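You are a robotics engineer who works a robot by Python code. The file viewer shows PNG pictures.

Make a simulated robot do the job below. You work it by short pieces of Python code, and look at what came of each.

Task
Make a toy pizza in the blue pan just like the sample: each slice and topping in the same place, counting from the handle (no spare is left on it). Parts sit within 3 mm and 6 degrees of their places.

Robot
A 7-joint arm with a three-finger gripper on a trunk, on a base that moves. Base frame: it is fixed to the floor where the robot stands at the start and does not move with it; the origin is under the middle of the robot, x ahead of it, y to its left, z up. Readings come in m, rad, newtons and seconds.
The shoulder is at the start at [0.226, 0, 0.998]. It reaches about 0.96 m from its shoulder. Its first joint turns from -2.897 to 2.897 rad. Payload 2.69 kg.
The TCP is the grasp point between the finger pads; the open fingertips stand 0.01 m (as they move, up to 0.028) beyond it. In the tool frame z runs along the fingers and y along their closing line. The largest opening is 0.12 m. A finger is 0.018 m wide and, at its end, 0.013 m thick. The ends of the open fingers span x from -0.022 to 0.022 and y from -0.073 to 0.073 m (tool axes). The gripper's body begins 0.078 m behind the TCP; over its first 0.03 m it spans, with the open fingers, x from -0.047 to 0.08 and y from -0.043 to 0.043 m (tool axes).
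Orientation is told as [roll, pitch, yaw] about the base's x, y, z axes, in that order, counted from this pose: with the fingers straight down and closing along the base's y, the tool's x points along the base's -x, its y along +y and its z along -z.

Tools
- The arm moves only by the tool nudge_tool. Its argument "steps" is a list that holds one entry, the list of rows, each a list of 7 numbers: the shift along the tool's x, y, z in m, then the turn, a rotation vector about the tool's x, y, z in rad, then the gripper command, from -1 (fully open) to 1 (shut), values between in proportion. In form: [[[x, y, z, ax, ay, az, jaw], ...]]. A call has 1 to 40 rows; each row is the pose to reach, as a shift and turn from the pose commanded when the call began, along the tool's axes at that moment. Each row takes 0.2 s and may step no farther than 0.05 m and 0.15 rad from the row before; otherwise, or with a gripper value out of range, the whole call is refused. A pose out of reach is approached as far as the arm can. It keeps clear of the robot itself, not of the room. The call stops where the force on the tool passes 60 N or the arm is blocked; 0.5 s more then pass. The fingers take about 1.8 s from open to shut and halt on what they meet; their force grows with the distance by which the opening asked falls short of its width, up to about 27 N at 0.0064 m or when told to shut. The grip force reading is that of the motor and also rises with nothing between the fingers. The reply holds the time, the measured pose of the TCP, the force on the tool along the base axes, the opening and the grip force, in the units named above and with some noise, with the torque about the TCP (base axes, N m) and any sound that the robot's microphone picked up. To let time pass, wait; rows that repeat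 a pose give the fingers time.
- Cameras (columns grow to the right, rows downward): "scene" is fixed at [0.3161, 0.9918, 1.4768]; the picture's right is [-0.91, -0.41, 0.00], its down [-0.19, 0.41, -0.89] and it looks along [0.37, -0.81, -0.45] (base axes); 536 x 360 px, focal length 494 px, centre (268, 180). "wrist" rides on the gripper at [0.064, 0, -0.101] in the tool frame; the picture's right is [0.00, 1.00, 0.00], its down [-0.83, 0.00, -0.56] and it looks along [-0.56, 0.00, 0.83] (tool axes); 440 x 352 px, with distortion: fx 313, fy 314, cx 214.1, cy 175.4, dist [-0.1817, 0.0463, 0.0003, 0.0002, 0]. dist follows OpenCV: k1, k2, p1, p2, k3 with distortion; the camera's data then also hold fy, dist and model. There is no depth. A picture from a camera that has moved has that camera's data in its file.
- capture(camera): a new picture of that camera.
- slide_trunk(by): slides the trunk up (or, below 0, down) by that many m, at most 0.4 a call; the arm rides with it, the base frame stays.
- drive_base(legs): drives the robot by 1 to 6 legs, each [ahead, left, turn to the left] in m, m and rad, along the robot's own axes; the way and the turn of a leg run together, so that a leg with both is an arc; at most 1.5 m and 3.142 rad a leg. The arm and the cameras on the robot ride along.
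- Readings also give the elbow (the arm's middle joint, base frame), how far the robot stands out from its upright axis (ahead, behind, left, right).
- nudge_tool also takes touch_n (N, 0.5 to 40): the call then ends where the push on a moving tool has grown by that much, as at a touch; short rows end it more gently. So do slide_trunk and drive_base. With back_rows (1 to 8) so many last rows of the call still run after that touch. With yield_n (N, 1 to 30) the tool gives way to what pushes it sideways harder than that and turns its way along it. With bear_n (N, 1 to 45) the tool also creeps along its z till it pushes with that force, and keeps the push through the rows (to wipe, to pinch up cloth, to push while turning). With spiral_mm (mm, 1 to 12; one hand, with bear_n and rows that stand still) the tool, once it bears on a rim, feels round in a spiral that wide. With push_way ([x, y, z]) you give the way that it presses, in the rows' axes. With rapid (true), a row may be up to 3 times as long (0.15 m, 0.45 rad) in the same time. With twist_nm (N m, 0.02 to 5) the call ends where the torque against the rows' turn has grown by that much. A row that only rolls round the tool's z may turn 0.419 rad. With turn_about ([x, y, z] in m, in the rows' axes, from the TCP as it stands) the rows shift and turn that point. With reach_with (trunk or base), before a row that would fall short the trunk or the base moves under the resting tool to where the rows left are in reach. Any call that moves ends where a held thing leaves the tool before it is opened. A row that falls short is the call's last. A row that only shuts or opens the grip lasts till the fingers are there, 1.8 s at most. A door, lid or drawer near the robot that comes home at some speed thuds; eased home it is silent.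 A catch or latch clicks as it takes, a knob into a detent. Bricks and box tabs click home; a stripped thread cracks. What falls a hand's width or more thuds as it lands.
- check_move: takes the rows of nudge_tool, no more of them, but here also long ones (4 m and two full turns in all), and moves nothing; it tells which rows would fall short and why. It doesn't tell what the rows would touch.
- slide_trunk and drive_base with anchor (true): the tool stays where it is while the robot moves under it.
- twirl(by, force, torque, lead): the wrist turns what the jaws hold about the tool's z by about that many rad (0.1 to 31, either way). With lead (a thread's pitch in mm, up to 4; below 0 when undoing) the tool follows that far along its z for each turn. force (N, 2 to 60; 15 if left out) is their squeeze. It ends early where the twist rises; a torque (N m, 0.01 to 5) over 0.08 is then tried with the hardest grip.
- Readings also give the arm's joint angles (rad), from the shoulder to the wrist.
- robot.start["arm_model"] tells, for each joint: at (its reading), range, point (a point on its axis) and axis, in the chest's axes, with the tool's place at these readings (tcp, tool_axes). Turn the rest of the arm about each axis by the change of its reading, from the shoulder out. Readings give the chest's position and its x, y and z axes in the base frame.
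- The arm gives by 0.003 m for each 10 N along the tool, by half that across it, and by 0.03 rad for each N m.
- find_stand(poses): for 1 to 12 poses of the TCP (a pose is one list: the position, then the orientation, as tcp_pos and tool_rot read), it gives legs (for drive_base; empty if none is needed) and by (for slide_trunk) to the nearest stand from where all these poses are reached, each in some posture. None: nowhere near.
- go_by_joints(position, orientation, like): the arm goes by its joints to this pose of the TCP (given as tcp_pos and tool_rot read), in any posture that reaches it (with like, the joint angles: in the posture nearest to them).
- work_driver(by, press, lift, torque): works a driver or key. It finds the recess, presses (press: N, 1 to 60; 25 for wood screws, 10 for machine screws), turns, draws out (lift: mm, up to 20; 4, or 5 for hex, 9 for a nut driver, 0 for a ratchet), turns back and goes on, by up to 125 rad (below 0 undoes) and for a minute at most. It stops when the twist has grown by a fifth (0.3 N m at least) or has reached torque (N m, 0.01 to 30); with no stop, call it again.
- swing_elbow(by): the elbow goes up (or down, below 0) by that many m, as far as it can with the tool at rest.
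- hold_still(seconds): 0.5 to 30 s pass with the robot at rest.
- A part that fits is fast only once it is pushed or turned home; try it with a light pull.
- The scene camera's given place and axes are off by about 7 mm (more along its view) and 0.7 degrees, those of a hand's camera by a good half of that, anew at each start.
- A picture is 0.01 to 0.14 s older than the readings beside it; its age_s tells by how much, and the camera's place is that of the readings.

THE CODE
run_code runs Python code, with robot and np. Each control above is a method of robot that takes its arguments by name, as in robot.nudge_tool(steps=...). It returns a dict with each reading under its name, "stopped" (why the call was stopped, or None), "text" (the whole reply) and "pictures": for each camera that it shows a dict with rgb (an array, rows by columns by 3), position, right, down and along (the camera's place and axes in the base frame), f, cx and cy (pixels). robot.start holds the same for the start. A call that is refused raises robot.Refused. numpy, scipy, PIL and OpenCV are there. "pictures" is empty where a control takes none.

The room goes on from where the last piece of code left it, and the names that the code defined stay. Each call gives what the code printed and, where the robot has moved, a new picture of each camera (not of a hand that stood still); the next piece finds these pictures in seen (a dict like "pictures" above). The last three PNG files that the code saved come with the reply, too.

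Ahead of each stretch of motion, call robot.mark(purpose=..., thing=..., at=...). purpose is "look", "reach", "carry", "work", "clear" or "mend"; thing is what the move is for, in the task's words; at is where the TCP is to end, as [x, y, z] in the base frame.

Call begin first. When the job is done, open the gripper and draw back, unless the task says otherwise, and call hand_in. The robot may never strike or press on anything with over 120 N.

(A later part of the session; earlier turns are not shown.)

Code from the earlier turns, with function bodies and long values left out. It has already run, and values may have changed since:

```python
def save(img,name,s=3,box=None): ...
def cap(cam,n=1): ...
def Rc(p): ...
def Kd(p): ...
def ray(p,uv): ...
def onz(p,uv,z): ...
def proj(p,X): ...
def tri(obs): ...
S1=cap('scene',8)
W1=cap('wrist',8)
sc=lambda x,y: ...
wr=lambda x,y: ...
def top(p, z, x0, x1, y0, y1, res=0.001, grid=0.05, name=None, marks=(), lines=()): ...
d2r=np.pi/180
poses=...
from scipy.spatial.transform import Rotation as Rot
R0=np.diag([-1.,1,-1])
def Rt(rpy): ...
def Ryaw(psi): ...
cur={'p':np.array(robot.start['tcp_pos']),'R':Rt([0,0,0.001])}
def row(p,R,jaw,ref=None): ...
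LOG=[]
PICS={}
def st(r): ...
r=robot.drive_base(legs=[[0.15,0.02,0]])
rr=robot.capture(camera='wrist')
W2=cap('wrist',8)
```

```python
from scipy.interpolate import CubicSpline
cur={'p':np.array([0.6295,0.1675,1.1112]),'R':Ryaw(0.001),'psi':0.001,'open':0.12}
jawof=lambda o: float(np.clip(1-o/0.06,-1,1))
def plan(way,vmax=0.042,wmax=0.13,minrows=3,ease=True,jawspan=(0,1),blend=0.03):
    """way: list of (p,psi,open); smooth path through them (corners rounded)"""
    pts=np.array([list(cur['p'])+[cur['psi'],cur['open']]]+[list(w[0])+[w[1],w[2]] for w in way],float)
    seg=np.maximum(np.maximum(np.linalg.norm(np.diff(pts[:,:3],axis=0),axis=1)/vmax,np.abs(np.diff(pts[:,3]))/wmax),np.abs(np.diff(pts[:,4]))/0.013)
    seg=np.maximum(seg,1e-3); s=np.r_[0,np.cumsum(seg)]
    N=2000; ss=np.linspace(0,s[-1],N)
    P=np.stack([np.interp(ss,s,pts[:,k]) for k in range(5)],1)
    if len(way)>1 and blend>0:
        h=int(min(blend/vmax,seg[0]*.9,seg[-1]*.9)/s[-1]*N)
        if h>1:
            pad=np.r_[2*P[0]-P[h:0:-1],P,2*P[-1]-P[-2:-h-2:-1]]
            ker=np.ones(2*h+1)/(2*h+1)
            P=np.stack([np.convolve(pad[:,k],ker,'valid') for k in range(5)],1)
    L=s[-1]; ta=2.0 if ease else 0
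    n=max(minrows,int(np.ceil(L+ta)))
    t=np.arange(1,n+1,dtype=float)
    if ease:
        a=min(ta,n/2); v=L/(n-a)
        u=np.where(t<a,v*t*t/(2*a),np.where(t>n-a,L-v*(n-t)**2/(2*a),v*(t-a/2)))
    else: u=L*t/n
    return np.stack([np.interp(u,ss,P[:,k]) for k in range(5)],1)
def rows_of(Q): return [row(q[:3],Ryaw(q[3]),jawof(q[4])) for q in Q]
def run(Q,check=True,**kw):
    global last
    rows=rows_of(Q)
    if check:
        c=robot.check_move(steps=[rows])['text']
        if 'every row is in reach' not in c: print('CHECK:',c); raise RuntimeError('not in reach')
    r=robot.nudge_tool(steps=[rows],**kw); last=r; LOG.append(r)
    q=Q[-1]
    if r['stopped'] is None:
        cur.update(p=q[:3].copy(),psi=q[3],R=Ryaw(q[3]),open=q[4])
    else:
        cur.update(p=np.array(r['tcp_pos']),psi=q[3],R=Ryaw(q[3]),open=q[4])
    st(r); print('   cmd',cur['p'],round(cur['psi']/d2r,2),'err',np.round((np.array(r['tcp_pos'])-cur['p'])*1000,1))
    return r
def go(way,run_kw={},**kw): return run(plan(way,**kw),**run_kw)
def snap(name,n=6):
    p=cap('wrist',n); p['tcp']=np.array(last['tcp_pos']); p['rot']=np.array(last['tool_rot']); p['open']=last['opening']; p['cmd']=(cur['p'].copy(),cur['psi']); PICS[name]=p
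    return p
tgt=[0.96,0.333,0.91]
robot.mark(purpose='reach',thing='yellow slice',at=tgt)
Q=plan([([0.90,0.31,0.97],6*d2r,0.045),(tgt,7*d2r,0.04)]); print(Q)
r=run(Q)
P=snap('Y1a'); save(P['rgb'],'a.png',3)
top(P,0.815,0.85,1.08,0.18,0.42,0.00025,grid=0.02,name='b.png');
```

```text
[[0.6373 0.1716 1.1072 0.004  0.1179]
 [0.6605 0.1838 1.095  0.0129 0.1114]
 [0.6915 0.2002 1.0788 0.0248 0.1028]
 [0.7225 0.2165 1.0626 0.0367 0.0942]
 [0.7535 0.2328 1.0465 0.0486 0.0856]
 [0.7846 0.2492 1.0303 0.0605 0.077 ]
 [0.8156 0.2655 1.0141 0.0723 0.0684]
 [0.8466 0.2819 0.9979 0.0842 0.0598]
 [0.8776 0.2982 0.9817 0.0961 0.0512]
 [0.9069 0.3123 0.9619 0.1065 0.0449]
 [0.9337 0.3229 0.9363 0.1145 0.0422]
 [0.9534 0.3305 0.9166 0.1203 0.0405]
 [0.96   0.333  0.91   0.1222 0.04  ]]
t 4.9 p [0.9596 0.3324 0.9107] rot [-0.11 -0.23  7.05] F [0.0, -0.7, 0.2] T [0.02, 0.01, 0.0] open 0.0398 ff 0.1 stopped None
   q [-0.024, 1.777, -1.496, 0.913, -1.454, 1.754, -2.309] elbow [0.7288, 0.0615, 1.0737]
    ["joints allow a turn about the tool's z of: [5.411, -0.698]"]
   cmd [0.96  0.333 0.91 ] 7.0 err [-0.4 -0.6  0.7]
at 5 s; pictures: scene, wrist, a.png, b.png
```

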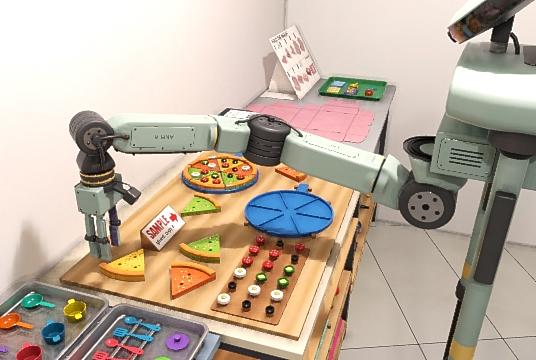

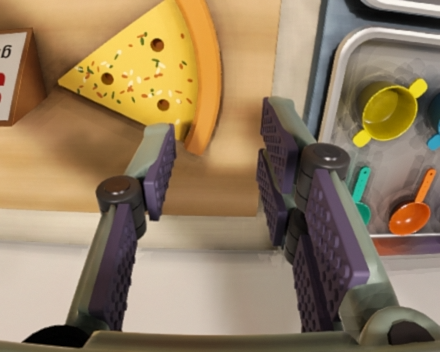

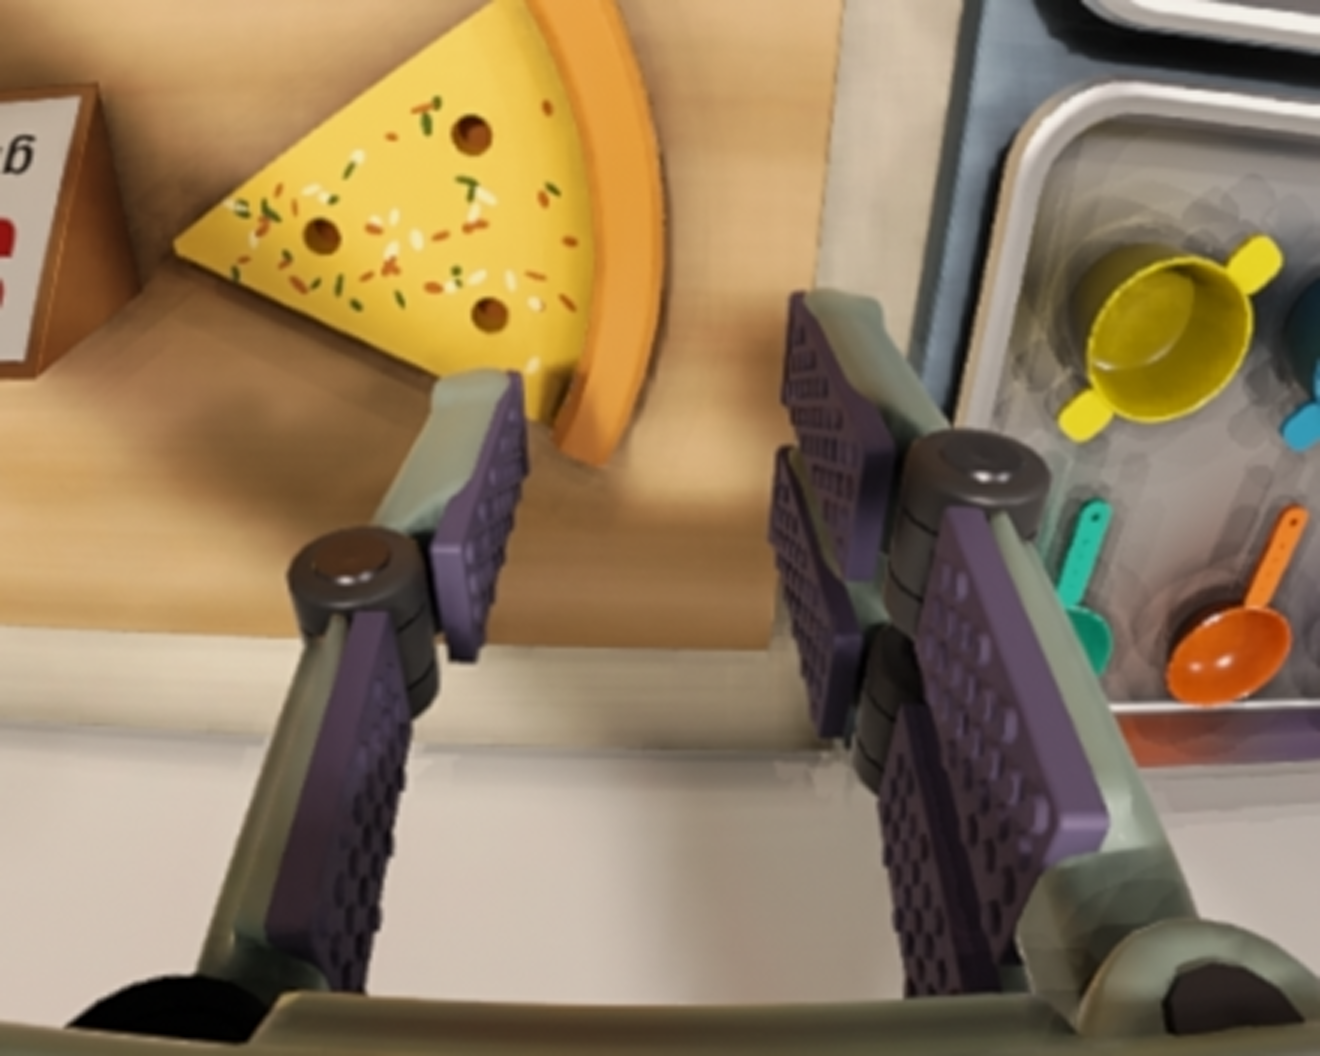

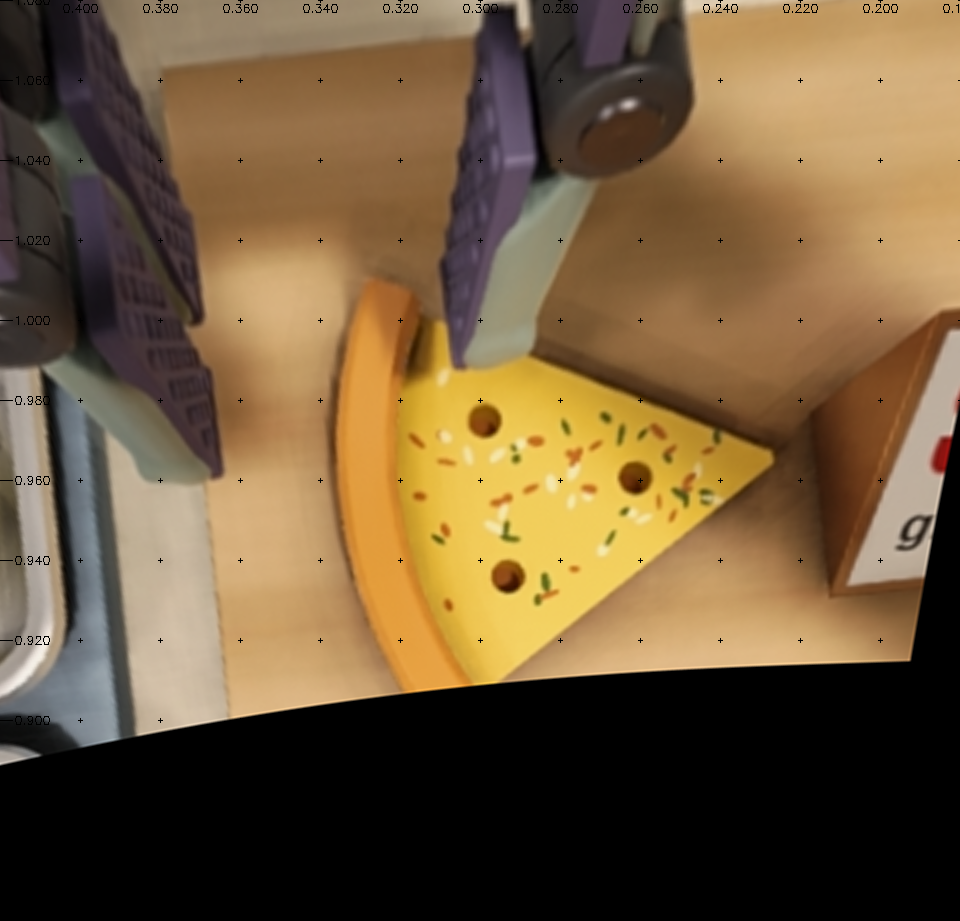

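```python
W1['tcp']=np.array([0.4791, 0.1469, 1.1115]);W1['rot']=np.array([0,0,.001])
W2['tcp']=np.array([0.6295, 0.1678, 1.1108]);W2['rot']=np.array([0,0,.001])
def mount(p):
    R=Rt(p['rot']); return R.T@(p['position']-p['tcp']), Rot.from_matrix(R.T@Rc(p)).as_rotvec()
for k,p in PICS.items(): print(k,mount(p), p['position'],p['right'],p['along'])
for i in range(3):
    q=robot.capture(camera='wrist')['pictures']['wrist']; print(q['position'],q['right'],q['along'])
def hole_c(p,uv,z,rad=0.0075,res=0.0001,show=False):
    # centre of a dark hole on plane z: rectify, threshold, centroid
    c=onz(p,uv,z)[0]
    for it in range(3):
        im=top(p,z,c[0]-rad,c[0]+rad,c[1]-rad,c[1]+rad,res,grid=0).astype(float)
        n=im.shape[0]; g=im.max(2)*0.5+im[...,1]*0.5
        yy,xx=np.mgrid[:im.shape[0],:im.shape[1]]; rr=np.hypot(yy-rad/res,xx-rad/res)*res
        bg=np.median(g[(rr>0.0058)&(rr<rad)]); fg=np.percentile(g[rr<0.003],75)
        w=np.clip((bg-g)/(bg-fg),0,1); w=np.clip((w-0.3)/0.4,0,1)*(rr<0.0058)
        c=np.array([c[0]+rad-(w*yy).sum()/w.sum()*res,c[1]+rad-(w*xx).sum()/w.sum()*res,z])
    dia=2*np.sqrt(w.sum()/np.pi)*res
    return c,proj(p,c)[0],dia
H={'Y1i':{'W1':(828,858),'W2':(805,713),'Y1a':(322,236)},'Y1n':{'W1':(860,846),'W2':(862,685),'Y1a':(471,134)},'Y1f':{'W1':(857,875),'W2':(862,729),'Y1a':(489,314)},
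   'G1i':{'W1':(630,747),'W2':(589,543)},'G1o':{'W1':(676,727),'W2':(644,516)},'O1i':{'W1':(898,717),'W2':(908,505)},'O1o':{'W1':(842,721),'W2':(841,509)},
   'G2i':{'W1':(449,866),'W2':(383,713)},'G2o':{'W1':(404,861),'W2':(333,718)}}
OBS={}
for h,o in H.items():
    OBS[h]={}
    for k,uv in o.items():
        c,u,d=hole_c(PICS[k],wr(*uv),0.81); OBS[h][k]=u
    print(h,tri([(PICS[k],u) for k,u in OBS[h].items()]),round(d,4))
save(P['rgb'],'a.png',10,(135,85,305,185))
```

```text
W1 (array([ 0.0653, -0.0003, -0.1022]), array([-0.4631, -0.4621,  1.5185])) [0.4138 0.1465 1.2137] [-0.0034  1.     -0.0001] [ 0.557   0.0018 -0.8305]
W2 (array([ 0.0658, -0.0005, -0.1024]), array([-0.4629, -0.4602,  1.5163])) [0.5637 0.1672 1.2132] [-0.006   1.      0.0003] [ 0.556   0.0035 -0.8312]
Y1a (array([ 0.0648, -0.0009, -0.1016]), array([-0.4615, -0.4603,  1.5156])) [0.895  0.3237 1.012 ] [-0.1281  0.9917 -0.0029] [ 0.5544  0.0693 -0.8294]
[0.895  0.3237 1.012 ] [-0.1281  0.9917 -0.0029] [ 0.5544  0.0693 -0.8294]
[0.895  0.3237 1.012 ] [-0.1281  0.9917 -0.0029] [ 0.5544  0.0693 -0.8294]
[0.895  0.3237 1.012 ] [-0.1281  0.9917 -0.0029] [ 0.5544  0.0693 -0.8294]
Y1i (array([0.9543, 0.2686, 0.8236]), [array([-4.2,  1.6]), array([2.6, 0.1]), array([ 7.3, -4.8])]) 0.0085
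Y1n (array([0.9343, 0.2945, 0.8206]), [array([ 0.3, -0.1]), array([-0.6,  0.4]), array([ 1. , -0.7])]) 0.0087
Y1f (array([0.9721, 0.3003, 0.8203]), [array([0.2, 0. ]), array([-0.6,  0.3]), array([ 1.1, -0.7])]) 0.0086
G1i (array([0.8353, 0.1406, 0.822 ]), [array([ 0.4, -0.1]), array([-0.5,  0.1])]) 0.0081
G1o (array([0.818 , 0.1683, 0.8226]), [array([ 0.4, -0.1]), array([-0.5,  0.1])]) 0.0081
O1i (array([0.8095, 0.2993, 0.8243]), [array([0.4, 0. ]), array([-0.5, -0. ])]) 0.0081
O1o (array([0.8132, 0.266 , 0.8231]), [array([0.3, 0. ]), array([-0.4,  0. ])]) 0.0081
G2i (array([0.9608, 0.0138, 0.8198]), [array([ 0.3, -0.2]), array([-0.4,  0.2])]) 0.0083
G2o (array([ 0.9932, -0.029 ,  0.7925]), [array([-0.5,  0.3]), array([ 0.6, -0.3])]) 0.0082
at 5 s; pictures: a.png
```

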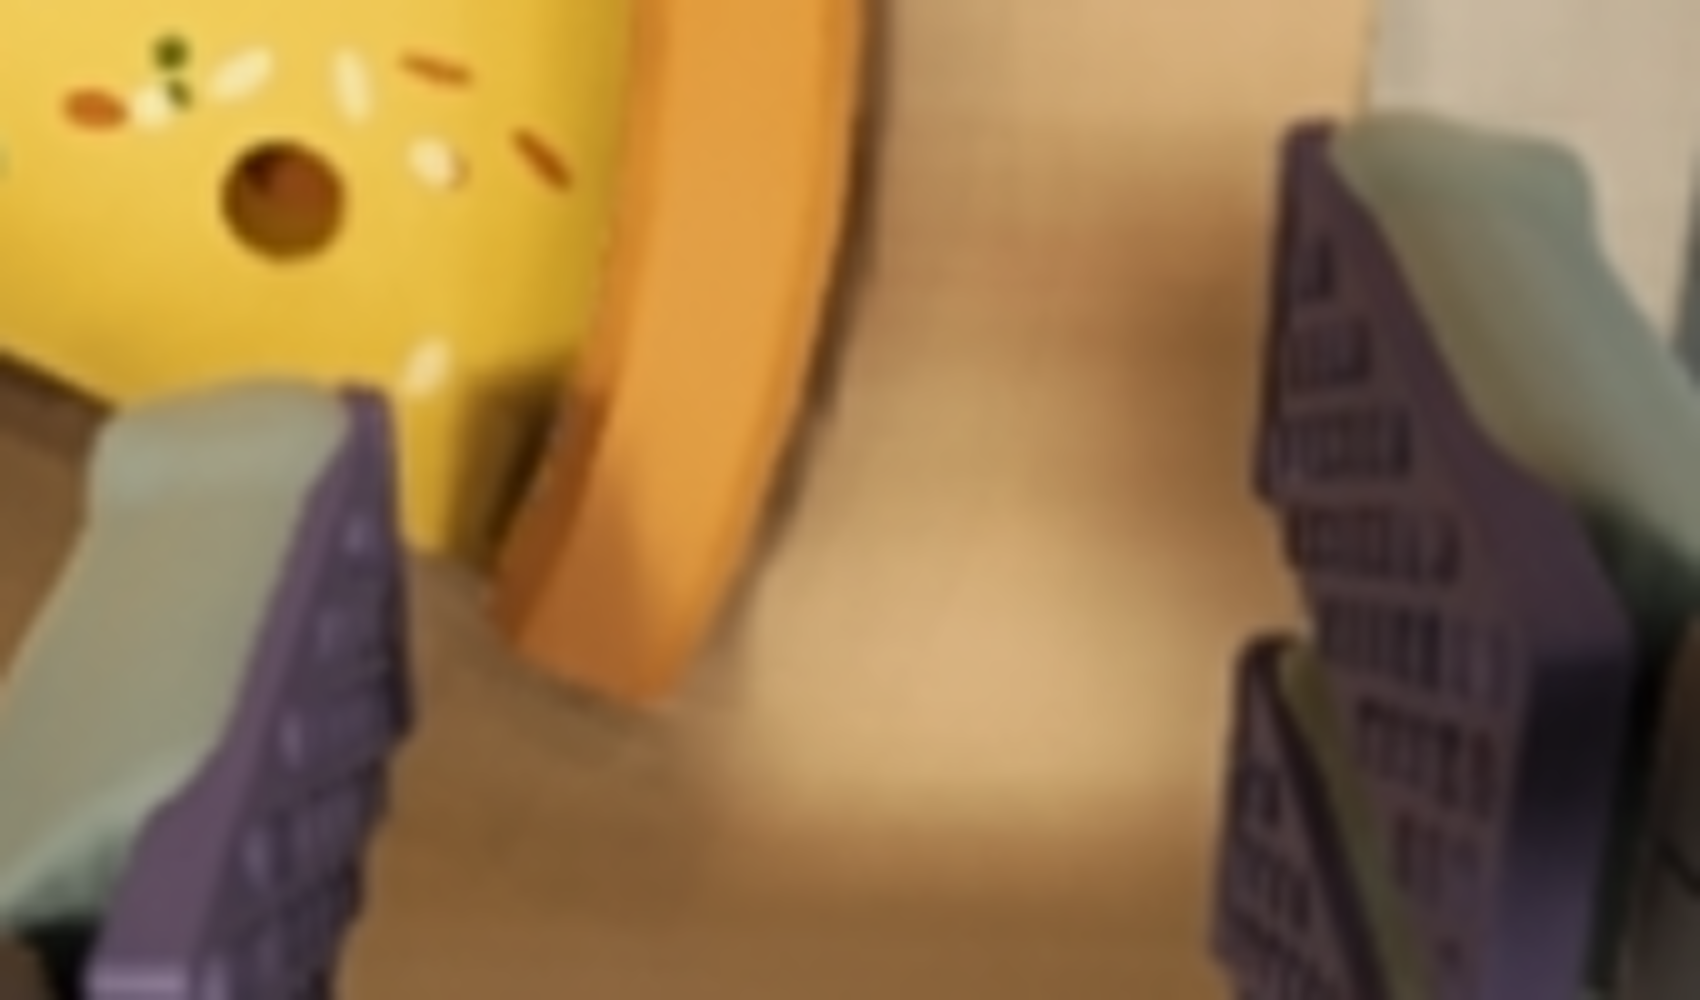

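```python
from scipy.optimize import least_squares
def corr(p,th):
    # th: camera-frame rotation (3) and shift (3) of the mount
    q=dict(p); R=Rc(p); R2=R@Rot.from_rotvec(th[:3]).as_matrix()
    q['position']=p['position']+R@th[3:6]; q['right'],q['down'],q['along']=R2.T
    return q
# redo two bad clicks from predicted spots
X=tri([(PICS[k],OBS['Y1i'][k]) for k in('W2','Y1a')])[0]; OBS['Y1i']['W1']=hole_c(W1,proj(W1,X)[0],0.821)[1]
X=onz(W2,OBS['G2o']['W2'],0.82)[0]; OBS['G2o']['W1']=hole_c(W1,proj(W1,X)[0],0.821)[1]
for h in OBS:
    for k in OBS[h]: OBS[h][k]=hole_c(PICS[k],OBS[h][k],0.821)[1]
def blob_c(p,uv,z,fn,rad,res=0.0001):
    c=onz(p,uv,z)[0]
    for it in range(3):
        im=top(p,z,c[0]-rad,c[0]+rad,c[1]-rad,c[1]+rad,res,grid=0).astype(float)
        yy,xx=np.mgrid[:im.shape[0],:im.shape[1]]; rr=np.hypot(yy-rad/res,xx-rad/res)*res
        w=fn(im)*(rr<rad)
        c=np.array([c[0]+rad-(w*yy).sum()/w.sum()*res,c[1]+rad-(w*xx).sum()/w.sum()*res,z])
    return c,proj(p,c)[0],2*np.sqrt(w.sum()/np.pi)*res
yolk=lambda im: np.clip(((im[...,0]-im[...,2])/im[...,0]-0.25)/0.2,0,1)
pepc=lambda im: np.clip((im[...,0]/im[...,1]-0.62)/0.15,0,1)
for n,a,b,fn,rad in [('e1',(873,430),(869,93),yolk,.009),('e2',(871,516),(869,212),yolk,.009),('e3',(781,599),(764,328),yolk,.009),('e4',(952,585),(968,313),yolk,.009),('p1',(681,443),(638,111),pepc,.0105),('p2',(777,434),(752,101),pepc,.0105),('p3',(779,520),(759,218),pepc,.0105)]:
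    OBS[n]={'W1':blob_c(W1,wr(*a),0.828,fn,rad)[1],'W2':blob_c(W2,wr(*b),0.828,fn,rad)[1]}
FING=[((0.009,-1),(173.35,123.55)),((-0.009,-1),(175.75,157.55)),((0.022,1),(263.05,97.05)),((0.004,1),(260.15,134.05)),((-0.004,1),(258.35,149.35)),((-0.022,1),(255.75,179.55))]
names=list(OBS)
def res(x):
    th=x[:6]; out=list(th[:3]/0.006)+list(th[3:]/0.003)
    for i,n in enumerate(names):
        for k,uv in OBS[n].items(): out+=list((proj(corr(PICS[k],th),x[6+3*i:9+3*i])[0]-uv)/0.2)
    return np.array(out)
x0=np.r_[np.zeros(6),np.concatenate([tri([(PICS[k],u) for k,u in OBS[n].items()])[0] for n in names])]
s=least_squares(res,x0,x_scale=1e-3,loss='soft_l1'); TH=s.x[:6]; print(TH,np.sqrt(np.diag(np.linalg.inv(s.jac.T@s.jac)))[:6],np.sqrt(np.mean(s.fun[6:]**2))*.2)
for i,n in enumerate(names): print(n,s.x[6+3*i:9+3*i])
Mt=np.mean([mount(p)[0] for p in PICS.values()],0); MR=Rot.from_rotvec(np.mean([mount(p)[1] for p in PICS.values()],0)).as_matrix(); print(Mt,MR.T)
pt=dict(P); pt['position']=Mt; pt['right'],pt['down'],pt['along']=MR.T
def rf(x):
    q=corr(pt,np.r_[TH[:3],0,0,0]); q['position']=np.array([x[0],x[1],Mt[2]])
    return np.concatenate([proj(q,[a[0]-np.sign(a[0]-(0 if a[1]<0 else 0.013*np.sign(a[0])))*x[3],a[1]*0.0199,x[2]])[0]-uv for a,uv in FING])
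s2=least_squares(rf,[0.065,0,0.027,0.0],x_scale=1e-3); print(s2.x,s2.fun)
print(corr(pt,np.r_[TH[:3],0,0,0]) ['right'],corr(pt,np.r_[TH[:3],0,0,0]) ['along'])
```

```text
[-0.0056 -0.0093 -0.0144  0.0122  0.002   0.0009] [0.0027 0.006  0.0046 0.0139 0.0039 0.0032] 0.12741023006661312
Y1i [0.9612 0.273  0.8223]
Y1n [0.9369 0.3038 0.8218]
Y1f [0.9749 0.3097 0.8216]
G1i [0.8383 0.1492 0.8262]
G1o [0.8212 0.1767 0.826 ]
O1i [0.8124 0.3075 0.8248]
O1o [0.8162 0.2742 0.8244]
G2i [0.9627 0.0242 0.8279]
G2o [ 0.9704 -0.0084  0.8266]
e1 [0.6197 0.2611 0.8318]
e2 [0.6671 0.2665 0.8321]
e3 [0.7196 0.2275 0.8325]
e4 [0.7091 0.3162 0.8321]
p1 [0.6297 0.1723 0.8305]
p2 [0.6244 0.2165 0.8311]
p3 [0.6717 0.2217 0.8311]
[ 0.0653 -0.0006 -0.1021] [[ 0.0043  1.      0.0002]
 [-0.8311  0.0037 -0.5561]
 [-0.5561  0.0022  0.8311]]
[0.0688 0.     0.0282 0.0001] [ 0.2088 -0.4859 -0.1067 -0.7803  0.3412  0.3395 -0.1995  0.0788  0.0973  0.1607 -0.4169  0.7034]
[0.0111 0.9998 0.016 ] [-0.5608 -0.0071  0.8279]
at 5 s; pictures: none, as the robot has not moved
```

```python
def grp(n): return 'slice' if n[0] in 'YGO' else n[0]
def BA(OBS,grp,sp=0.0003,sr=0.0005,fing=True,verbose=True,pix=0.2):
    names=[n for n in OBS if len(OBS[n])>=2]; G=sorted({grp(n) for n in names}); ks=sorted({k for n in names for k in OBS[n]})
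    X0=np.array([tri([(PICS[k],u) for k,u in OBS[n].items()])[0] for n in names])
    z0=[np.median([X0[i,2] for i,n in enumerate(names) if grp(n)==g]) for g in G]
    gi=np.array([G.index(grp(n)) for n in names]); nk=len(ks); ng=len(G)
    idx={k:[i for i,n in enumerate(names) if k in OBS[n]] for k in ks}; uvs={k:np.array([OBS[names[i]][k] for i in idx[k]]) for k in ks}
    def un(x): return x[:6],x[6],x[7:7+ng],x[7+ng:7+ng+6*nk].reshape(nk,6),x[7+ng+6*nk:].reshape(-1,2)
    def res(x):
        th,zt,zs,dk,xy=un(x); X=np.c_[xy,zs[gi]]
        out=[th[:3]/0.006,th[3:]/0.003,[(zt-0.0275)/0.0007],(dk[:,:3]/sr).ravel(),(dk[:,3:]/sp).ravel()]
        if fing:
            q=corr(pt,th); out.append(((proj(q,[[a[0],a[1]*0.0199,zt] for a,uv in FING])-np.array([uv for a,uv in FING]))/0.7).ravel())
        for j,k in enumerate(ks): out.append(((proj(corr(PICS[k],th+dk[j]),X[idx[k]])-uvs[k])/pix).ravel())
        return np.concatenate(out)
    s=least_squares(res,np.r_[np.zeros(6),0.0275,z0,np.zeros(6*nk),X0[:,:2].ravel()],x_scale=1e-3)
    th,zt,zs,dk,xy=un(s.x); sd=np.sqrt(np.diag(np.linalg.inv(s.jac.T@s.jac)))
    if verbose:
        print('th',th,'\nsd',sd[:6],'tip',zt,sd[6]); print(dict(zip(G,np.round(zs,4))),sd[7:7+ng]); print('chi',np.sqrt(np.mean(s.fun**2)))
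        for j,k in enumerate(ks): print(k,np.round(dk[j]*1000,2))
    return th,{n:np.r_[xy[i],zs[gi[i]]] for i,n in enumerate(names)},dict(zip(ks,dk)),s
TH,XP,DK,s=BA(OBS,grp)
for n,v in XP.items(): print(n,v)
q=corr(pt,TH); print(q['position'],q['right'],q['along'])
```

```text
th [-0.0038 -0.0037 -0.0025 -0.0004 -0.0024 -0.0025] 
sd [0.002  0.0021 0.0027 0.0004 0.0005 0.001 ] tip 0.02753510279883053 0.0006828367593046401
{'e': np.float64(0.8311), 'p': np.float64(0.8295), 'slice': np.float64(0.8226)} [0.0015 0.0014 0.0016]
chi 0.4103126978279366
W1 [ 0.3   0.57 -0.39  0.21 -0.2   0.08]
W2 [-0.38 -0.63  0.36 -0.27  0.29 -0.06]
Y1a [ 0.05  0.04  0.02  0.07 -0.09 -0.02]
Y1i [0.9559 0.2617 0.8226]
Y1n [0.932  0.2926 0.8226]
Y1f [0.9696 0.2982 0.8226]
G1i [0.8348 0.1384 0.8226]
G1o [0.8178 0.1662 0.8226]
O1i [0.8101 0.2983 0.8226]
O1o [0.8131 0.2644 0.8226]
G2i [0.9594 0.0115 0.8226]
G2o [ 0.9651 -0.0208  0.8226]
e1 [0.6149 0.2523 0.8311]
e2 [0.6627 0.2575 0.8311]
e3 [0.7151 0.2179 0.8311]
e4 [0.7054 0.3074 0.8311]
p1 [0.6241 0.163  0.8295]
p2 [0.6194 0.2076 0.8295]
p3 [0.667  0.2124 0.8295]
[ 0.0686 -0.001  -0.1028] [0.0044 1.     0.0047] [-0.5593 -0.0015  0.829 ]
at 5 s; pictures: none, as the robot has not moved
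```

```python
ZS=0.8226
def C(k): 
    p=PICS[k] if isinstance(k,str) else k
    return corr(p,TH+(DK.get(k,0) if isinstance(k,str) else 0))
top(C('Y1a'),ZS,0.89,1.02,0.21,0.35,0.000125,grid=0.01,name='a.png')
top(C('W2'),ZS,0.75,0.90,0.08,0.36,0.0002,grid=0.02,name='b.png')
top(C('W2'),ZS-0.013,0.58,0.87,-0.22,0.06,0.00028,grid=0.02,name='c.png');
```

```text
at 5 s; pictures: a.png, b.png, c.png
```

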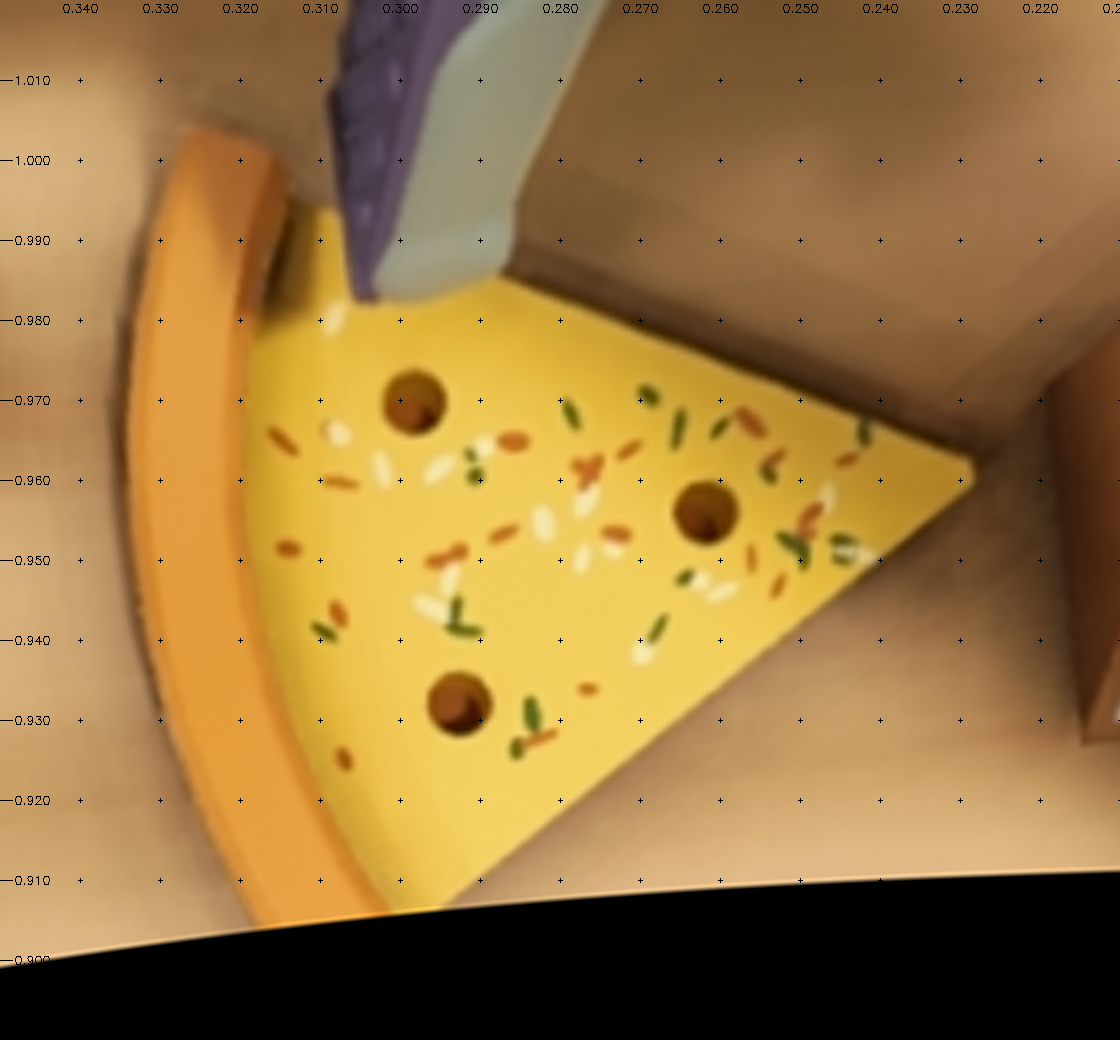

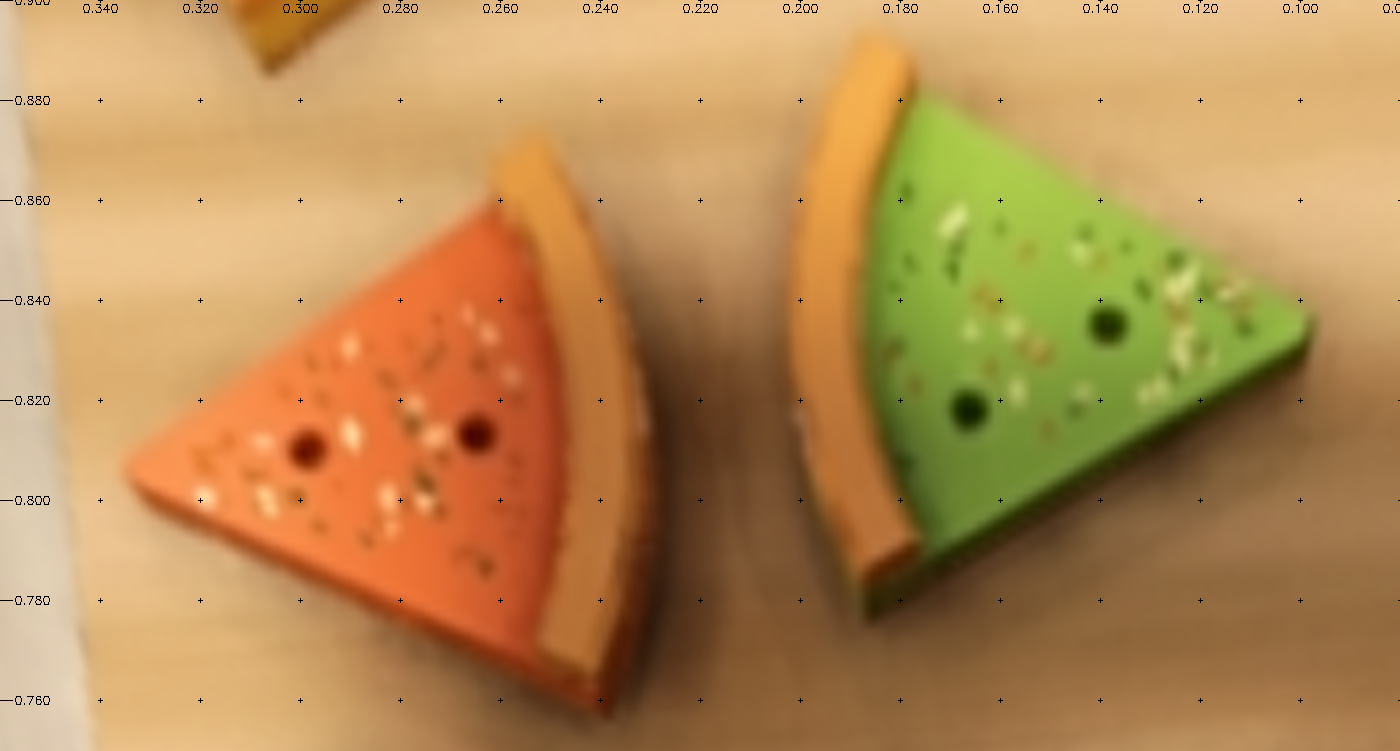

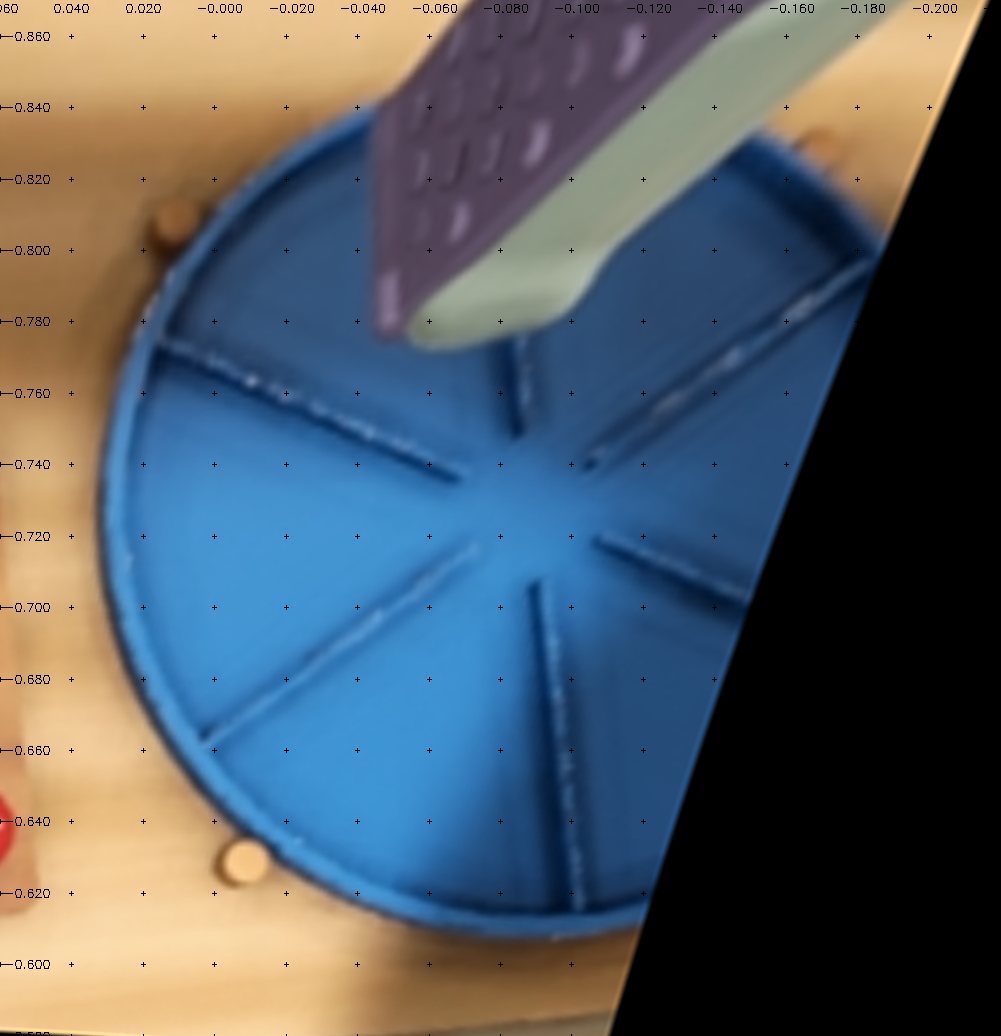

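```python
def tool_of(p):
    R=Rc(p)@MR.T; return p['position']-R@Mt, R
def tinfo(p):
    t,R=tool_of(p); e=Rot.from_matrix(R@R0.T).as_euler('xyz'); return t,e/d2r
u=lambda a:np.array([np.cos(a),np.sin(a)])
print(tinfo(P))
g=np.array([0.9463,0.3255]); psi=8.5*d2r
robot.mark(purpose='reach',thing='yellow slice',at=[g[0],g[1],0.851])
r=go([([g[0]+0.0004,g[1]+0.0005,0.875],psi,0.034),([g[0]+0.0004,g[1]+0.0005,0.857],psi,0.034)],vmax=0.02,blend=0.01)
P=snap('Y1b'); print(tinfo(P)); save(P['rgb'],'a.png',3)
top(C('Y1b'),ZS,0.89,1.02,0.21,0.35,0.000125,grid=0.01,name='b.png',marks=[XP[k] for k in('Y1i','Y1n','Y1f')]);
```

```text
(array([0.9601, 0.3322, 0.9101]), array([-0.1499, -0.1782,  7.1166]))
t 6.4 p [0.9478 0.3264 0.8566] rot [-0.29  0.06  8.42] F [-0.5, 0.0, -0.1] T [-0.03, -0.01, 0.0] open 0.0342 ff 0.1 stopped None
   q [0.047, 1.709, -1.52, 1.072, -1.475, 1.686, -2.255] elbow [0.7351, 0.0377, 1.0499]
    ["joints allow a turn about the tool's z of: [5.236, -0.698]"]
   cmd [0.9467 0.326  0.857 ] 8.5 err [ 1.1  0.4 -0.4]
(array([0.9467, 0.3256, 0.8571]), array([-0.3378,  0.1941,  8.4452]))
at 6 s; pictures: scene, wrist, a.png, b.png
```

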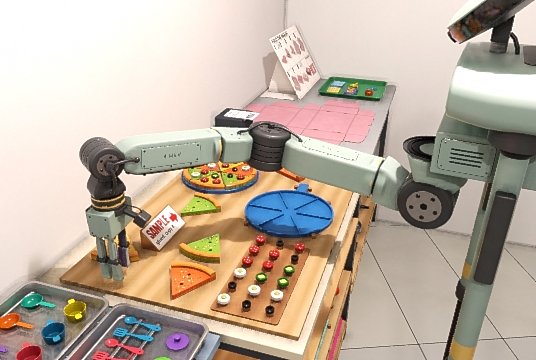

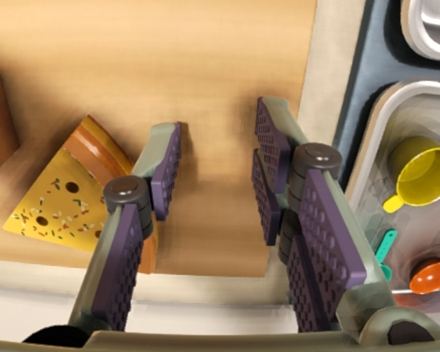

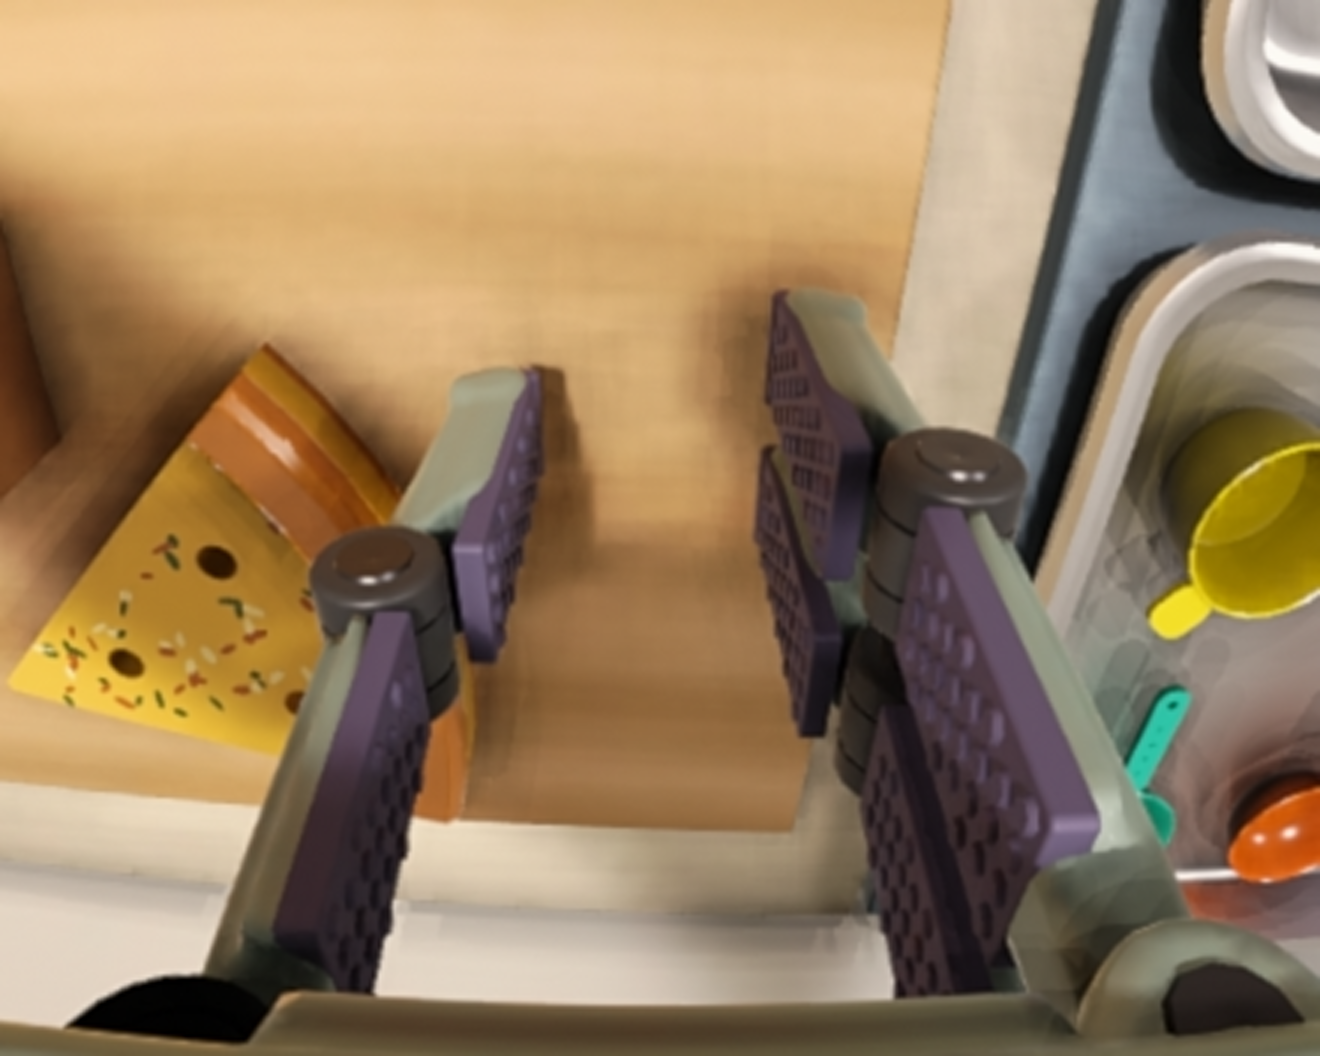

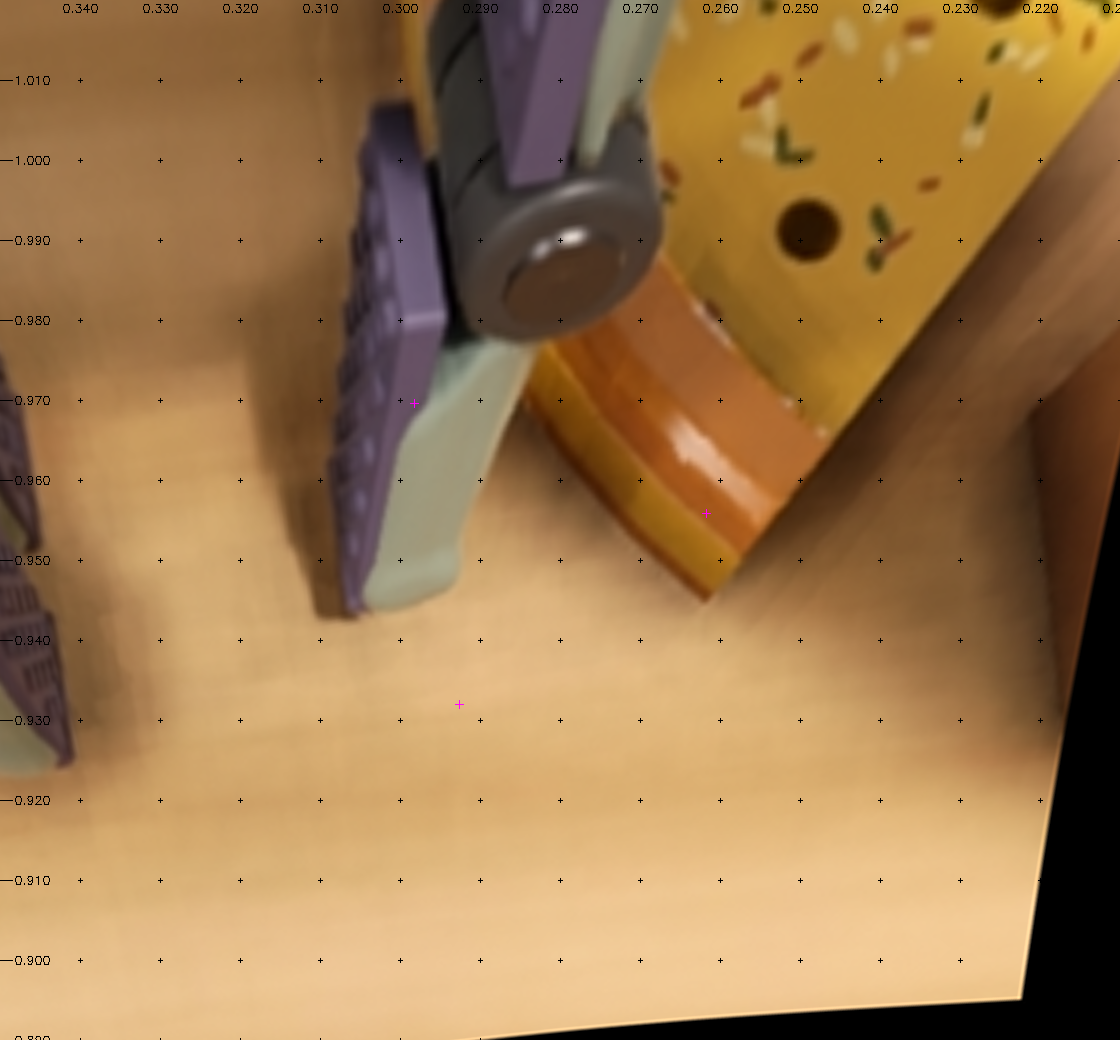

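```python
for r in LOG: print(r['text']); print()
Sx=cap('scene',6)
save(Sx['rgb'],'a.png',8,(50,190,200,310))
save(S1['rgb'],'b.png',8,(50,190,200,310))
print(tri([(C('Y1a'),wr(770,648)),(C('Y1b'),wr(793,831)),(C('W2'),wr(957,812))]))
```

```text
time_s: 4.9
tcp_pos: [0.9596, 0.3324, 0.9107]
tool_rot: [-0.002, -0.004, 0.123]
ft_force: [0.0, -0.7, 0.2]
wrist_torque: [0.02, 0.01, 0.0]
opening: 0.0398
finger_force: 0.1
joint angles: [-0.024, 1.777, -1.496, 0.913, -1.454, 1.754, -2.309]
elbow: [0.7288, 0.0615, 1.0737]
joints allow a turn about the tool's z of: [5.411, -0.698]
trunk travel left (down, up): [-0.575, 0.038]
robot x, y, heading: [0.1481, 0.0169, 0.001]
stands out: [0.86, 0.306, 0.363, 0.306]
chest position: [0.2761, 0.0195, 0.9995]
chest axes: [[1.0, 0.0001, 0.0], [-0.0001, 1.0, 0.0], [0.0, 0.0, 1.0]]

time_s: 6.4
tcp_pos: [0.9478, 0.3264, 0.8566]
tool_rot: [-0.005, 0.001, 0.147]
ft_force: [-0.5, 0.0, -0.1]
wrist_torque: [-0.03, -0.01, 0.0]
opening: 0.0342
finger_force: 0.1
joint angles: [0.047, 1.709, -1.52, 1.072, -1.475, 1.686, -2.255]
elbow: [0.7351, 0.0377, 1.0499]
joints allow a turn about the tool's z of: [5.236, -0.698]
trunk travel left (down, up): [-0.575, 0.038]
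robot x, y, heading: [0.1481, 0.0169, 0.001]
stands out: [0.847, 0.306, 0.357, 0.306]
chest position: [0.2761, 0.0196, 0.9995]
chest axes: [[1.0, 0.0001, 0.0], [-0.0001, 1.0, 0.0], [0.0, 0.0, 1.0]]

(array([1.0643, 0.3805, 0.8104]), [array([ 0.2, -0.3]), array([0.5, 0.9]), array([-0.3, -0.2])])
at 6 s; pictures: a.png, b.png
```

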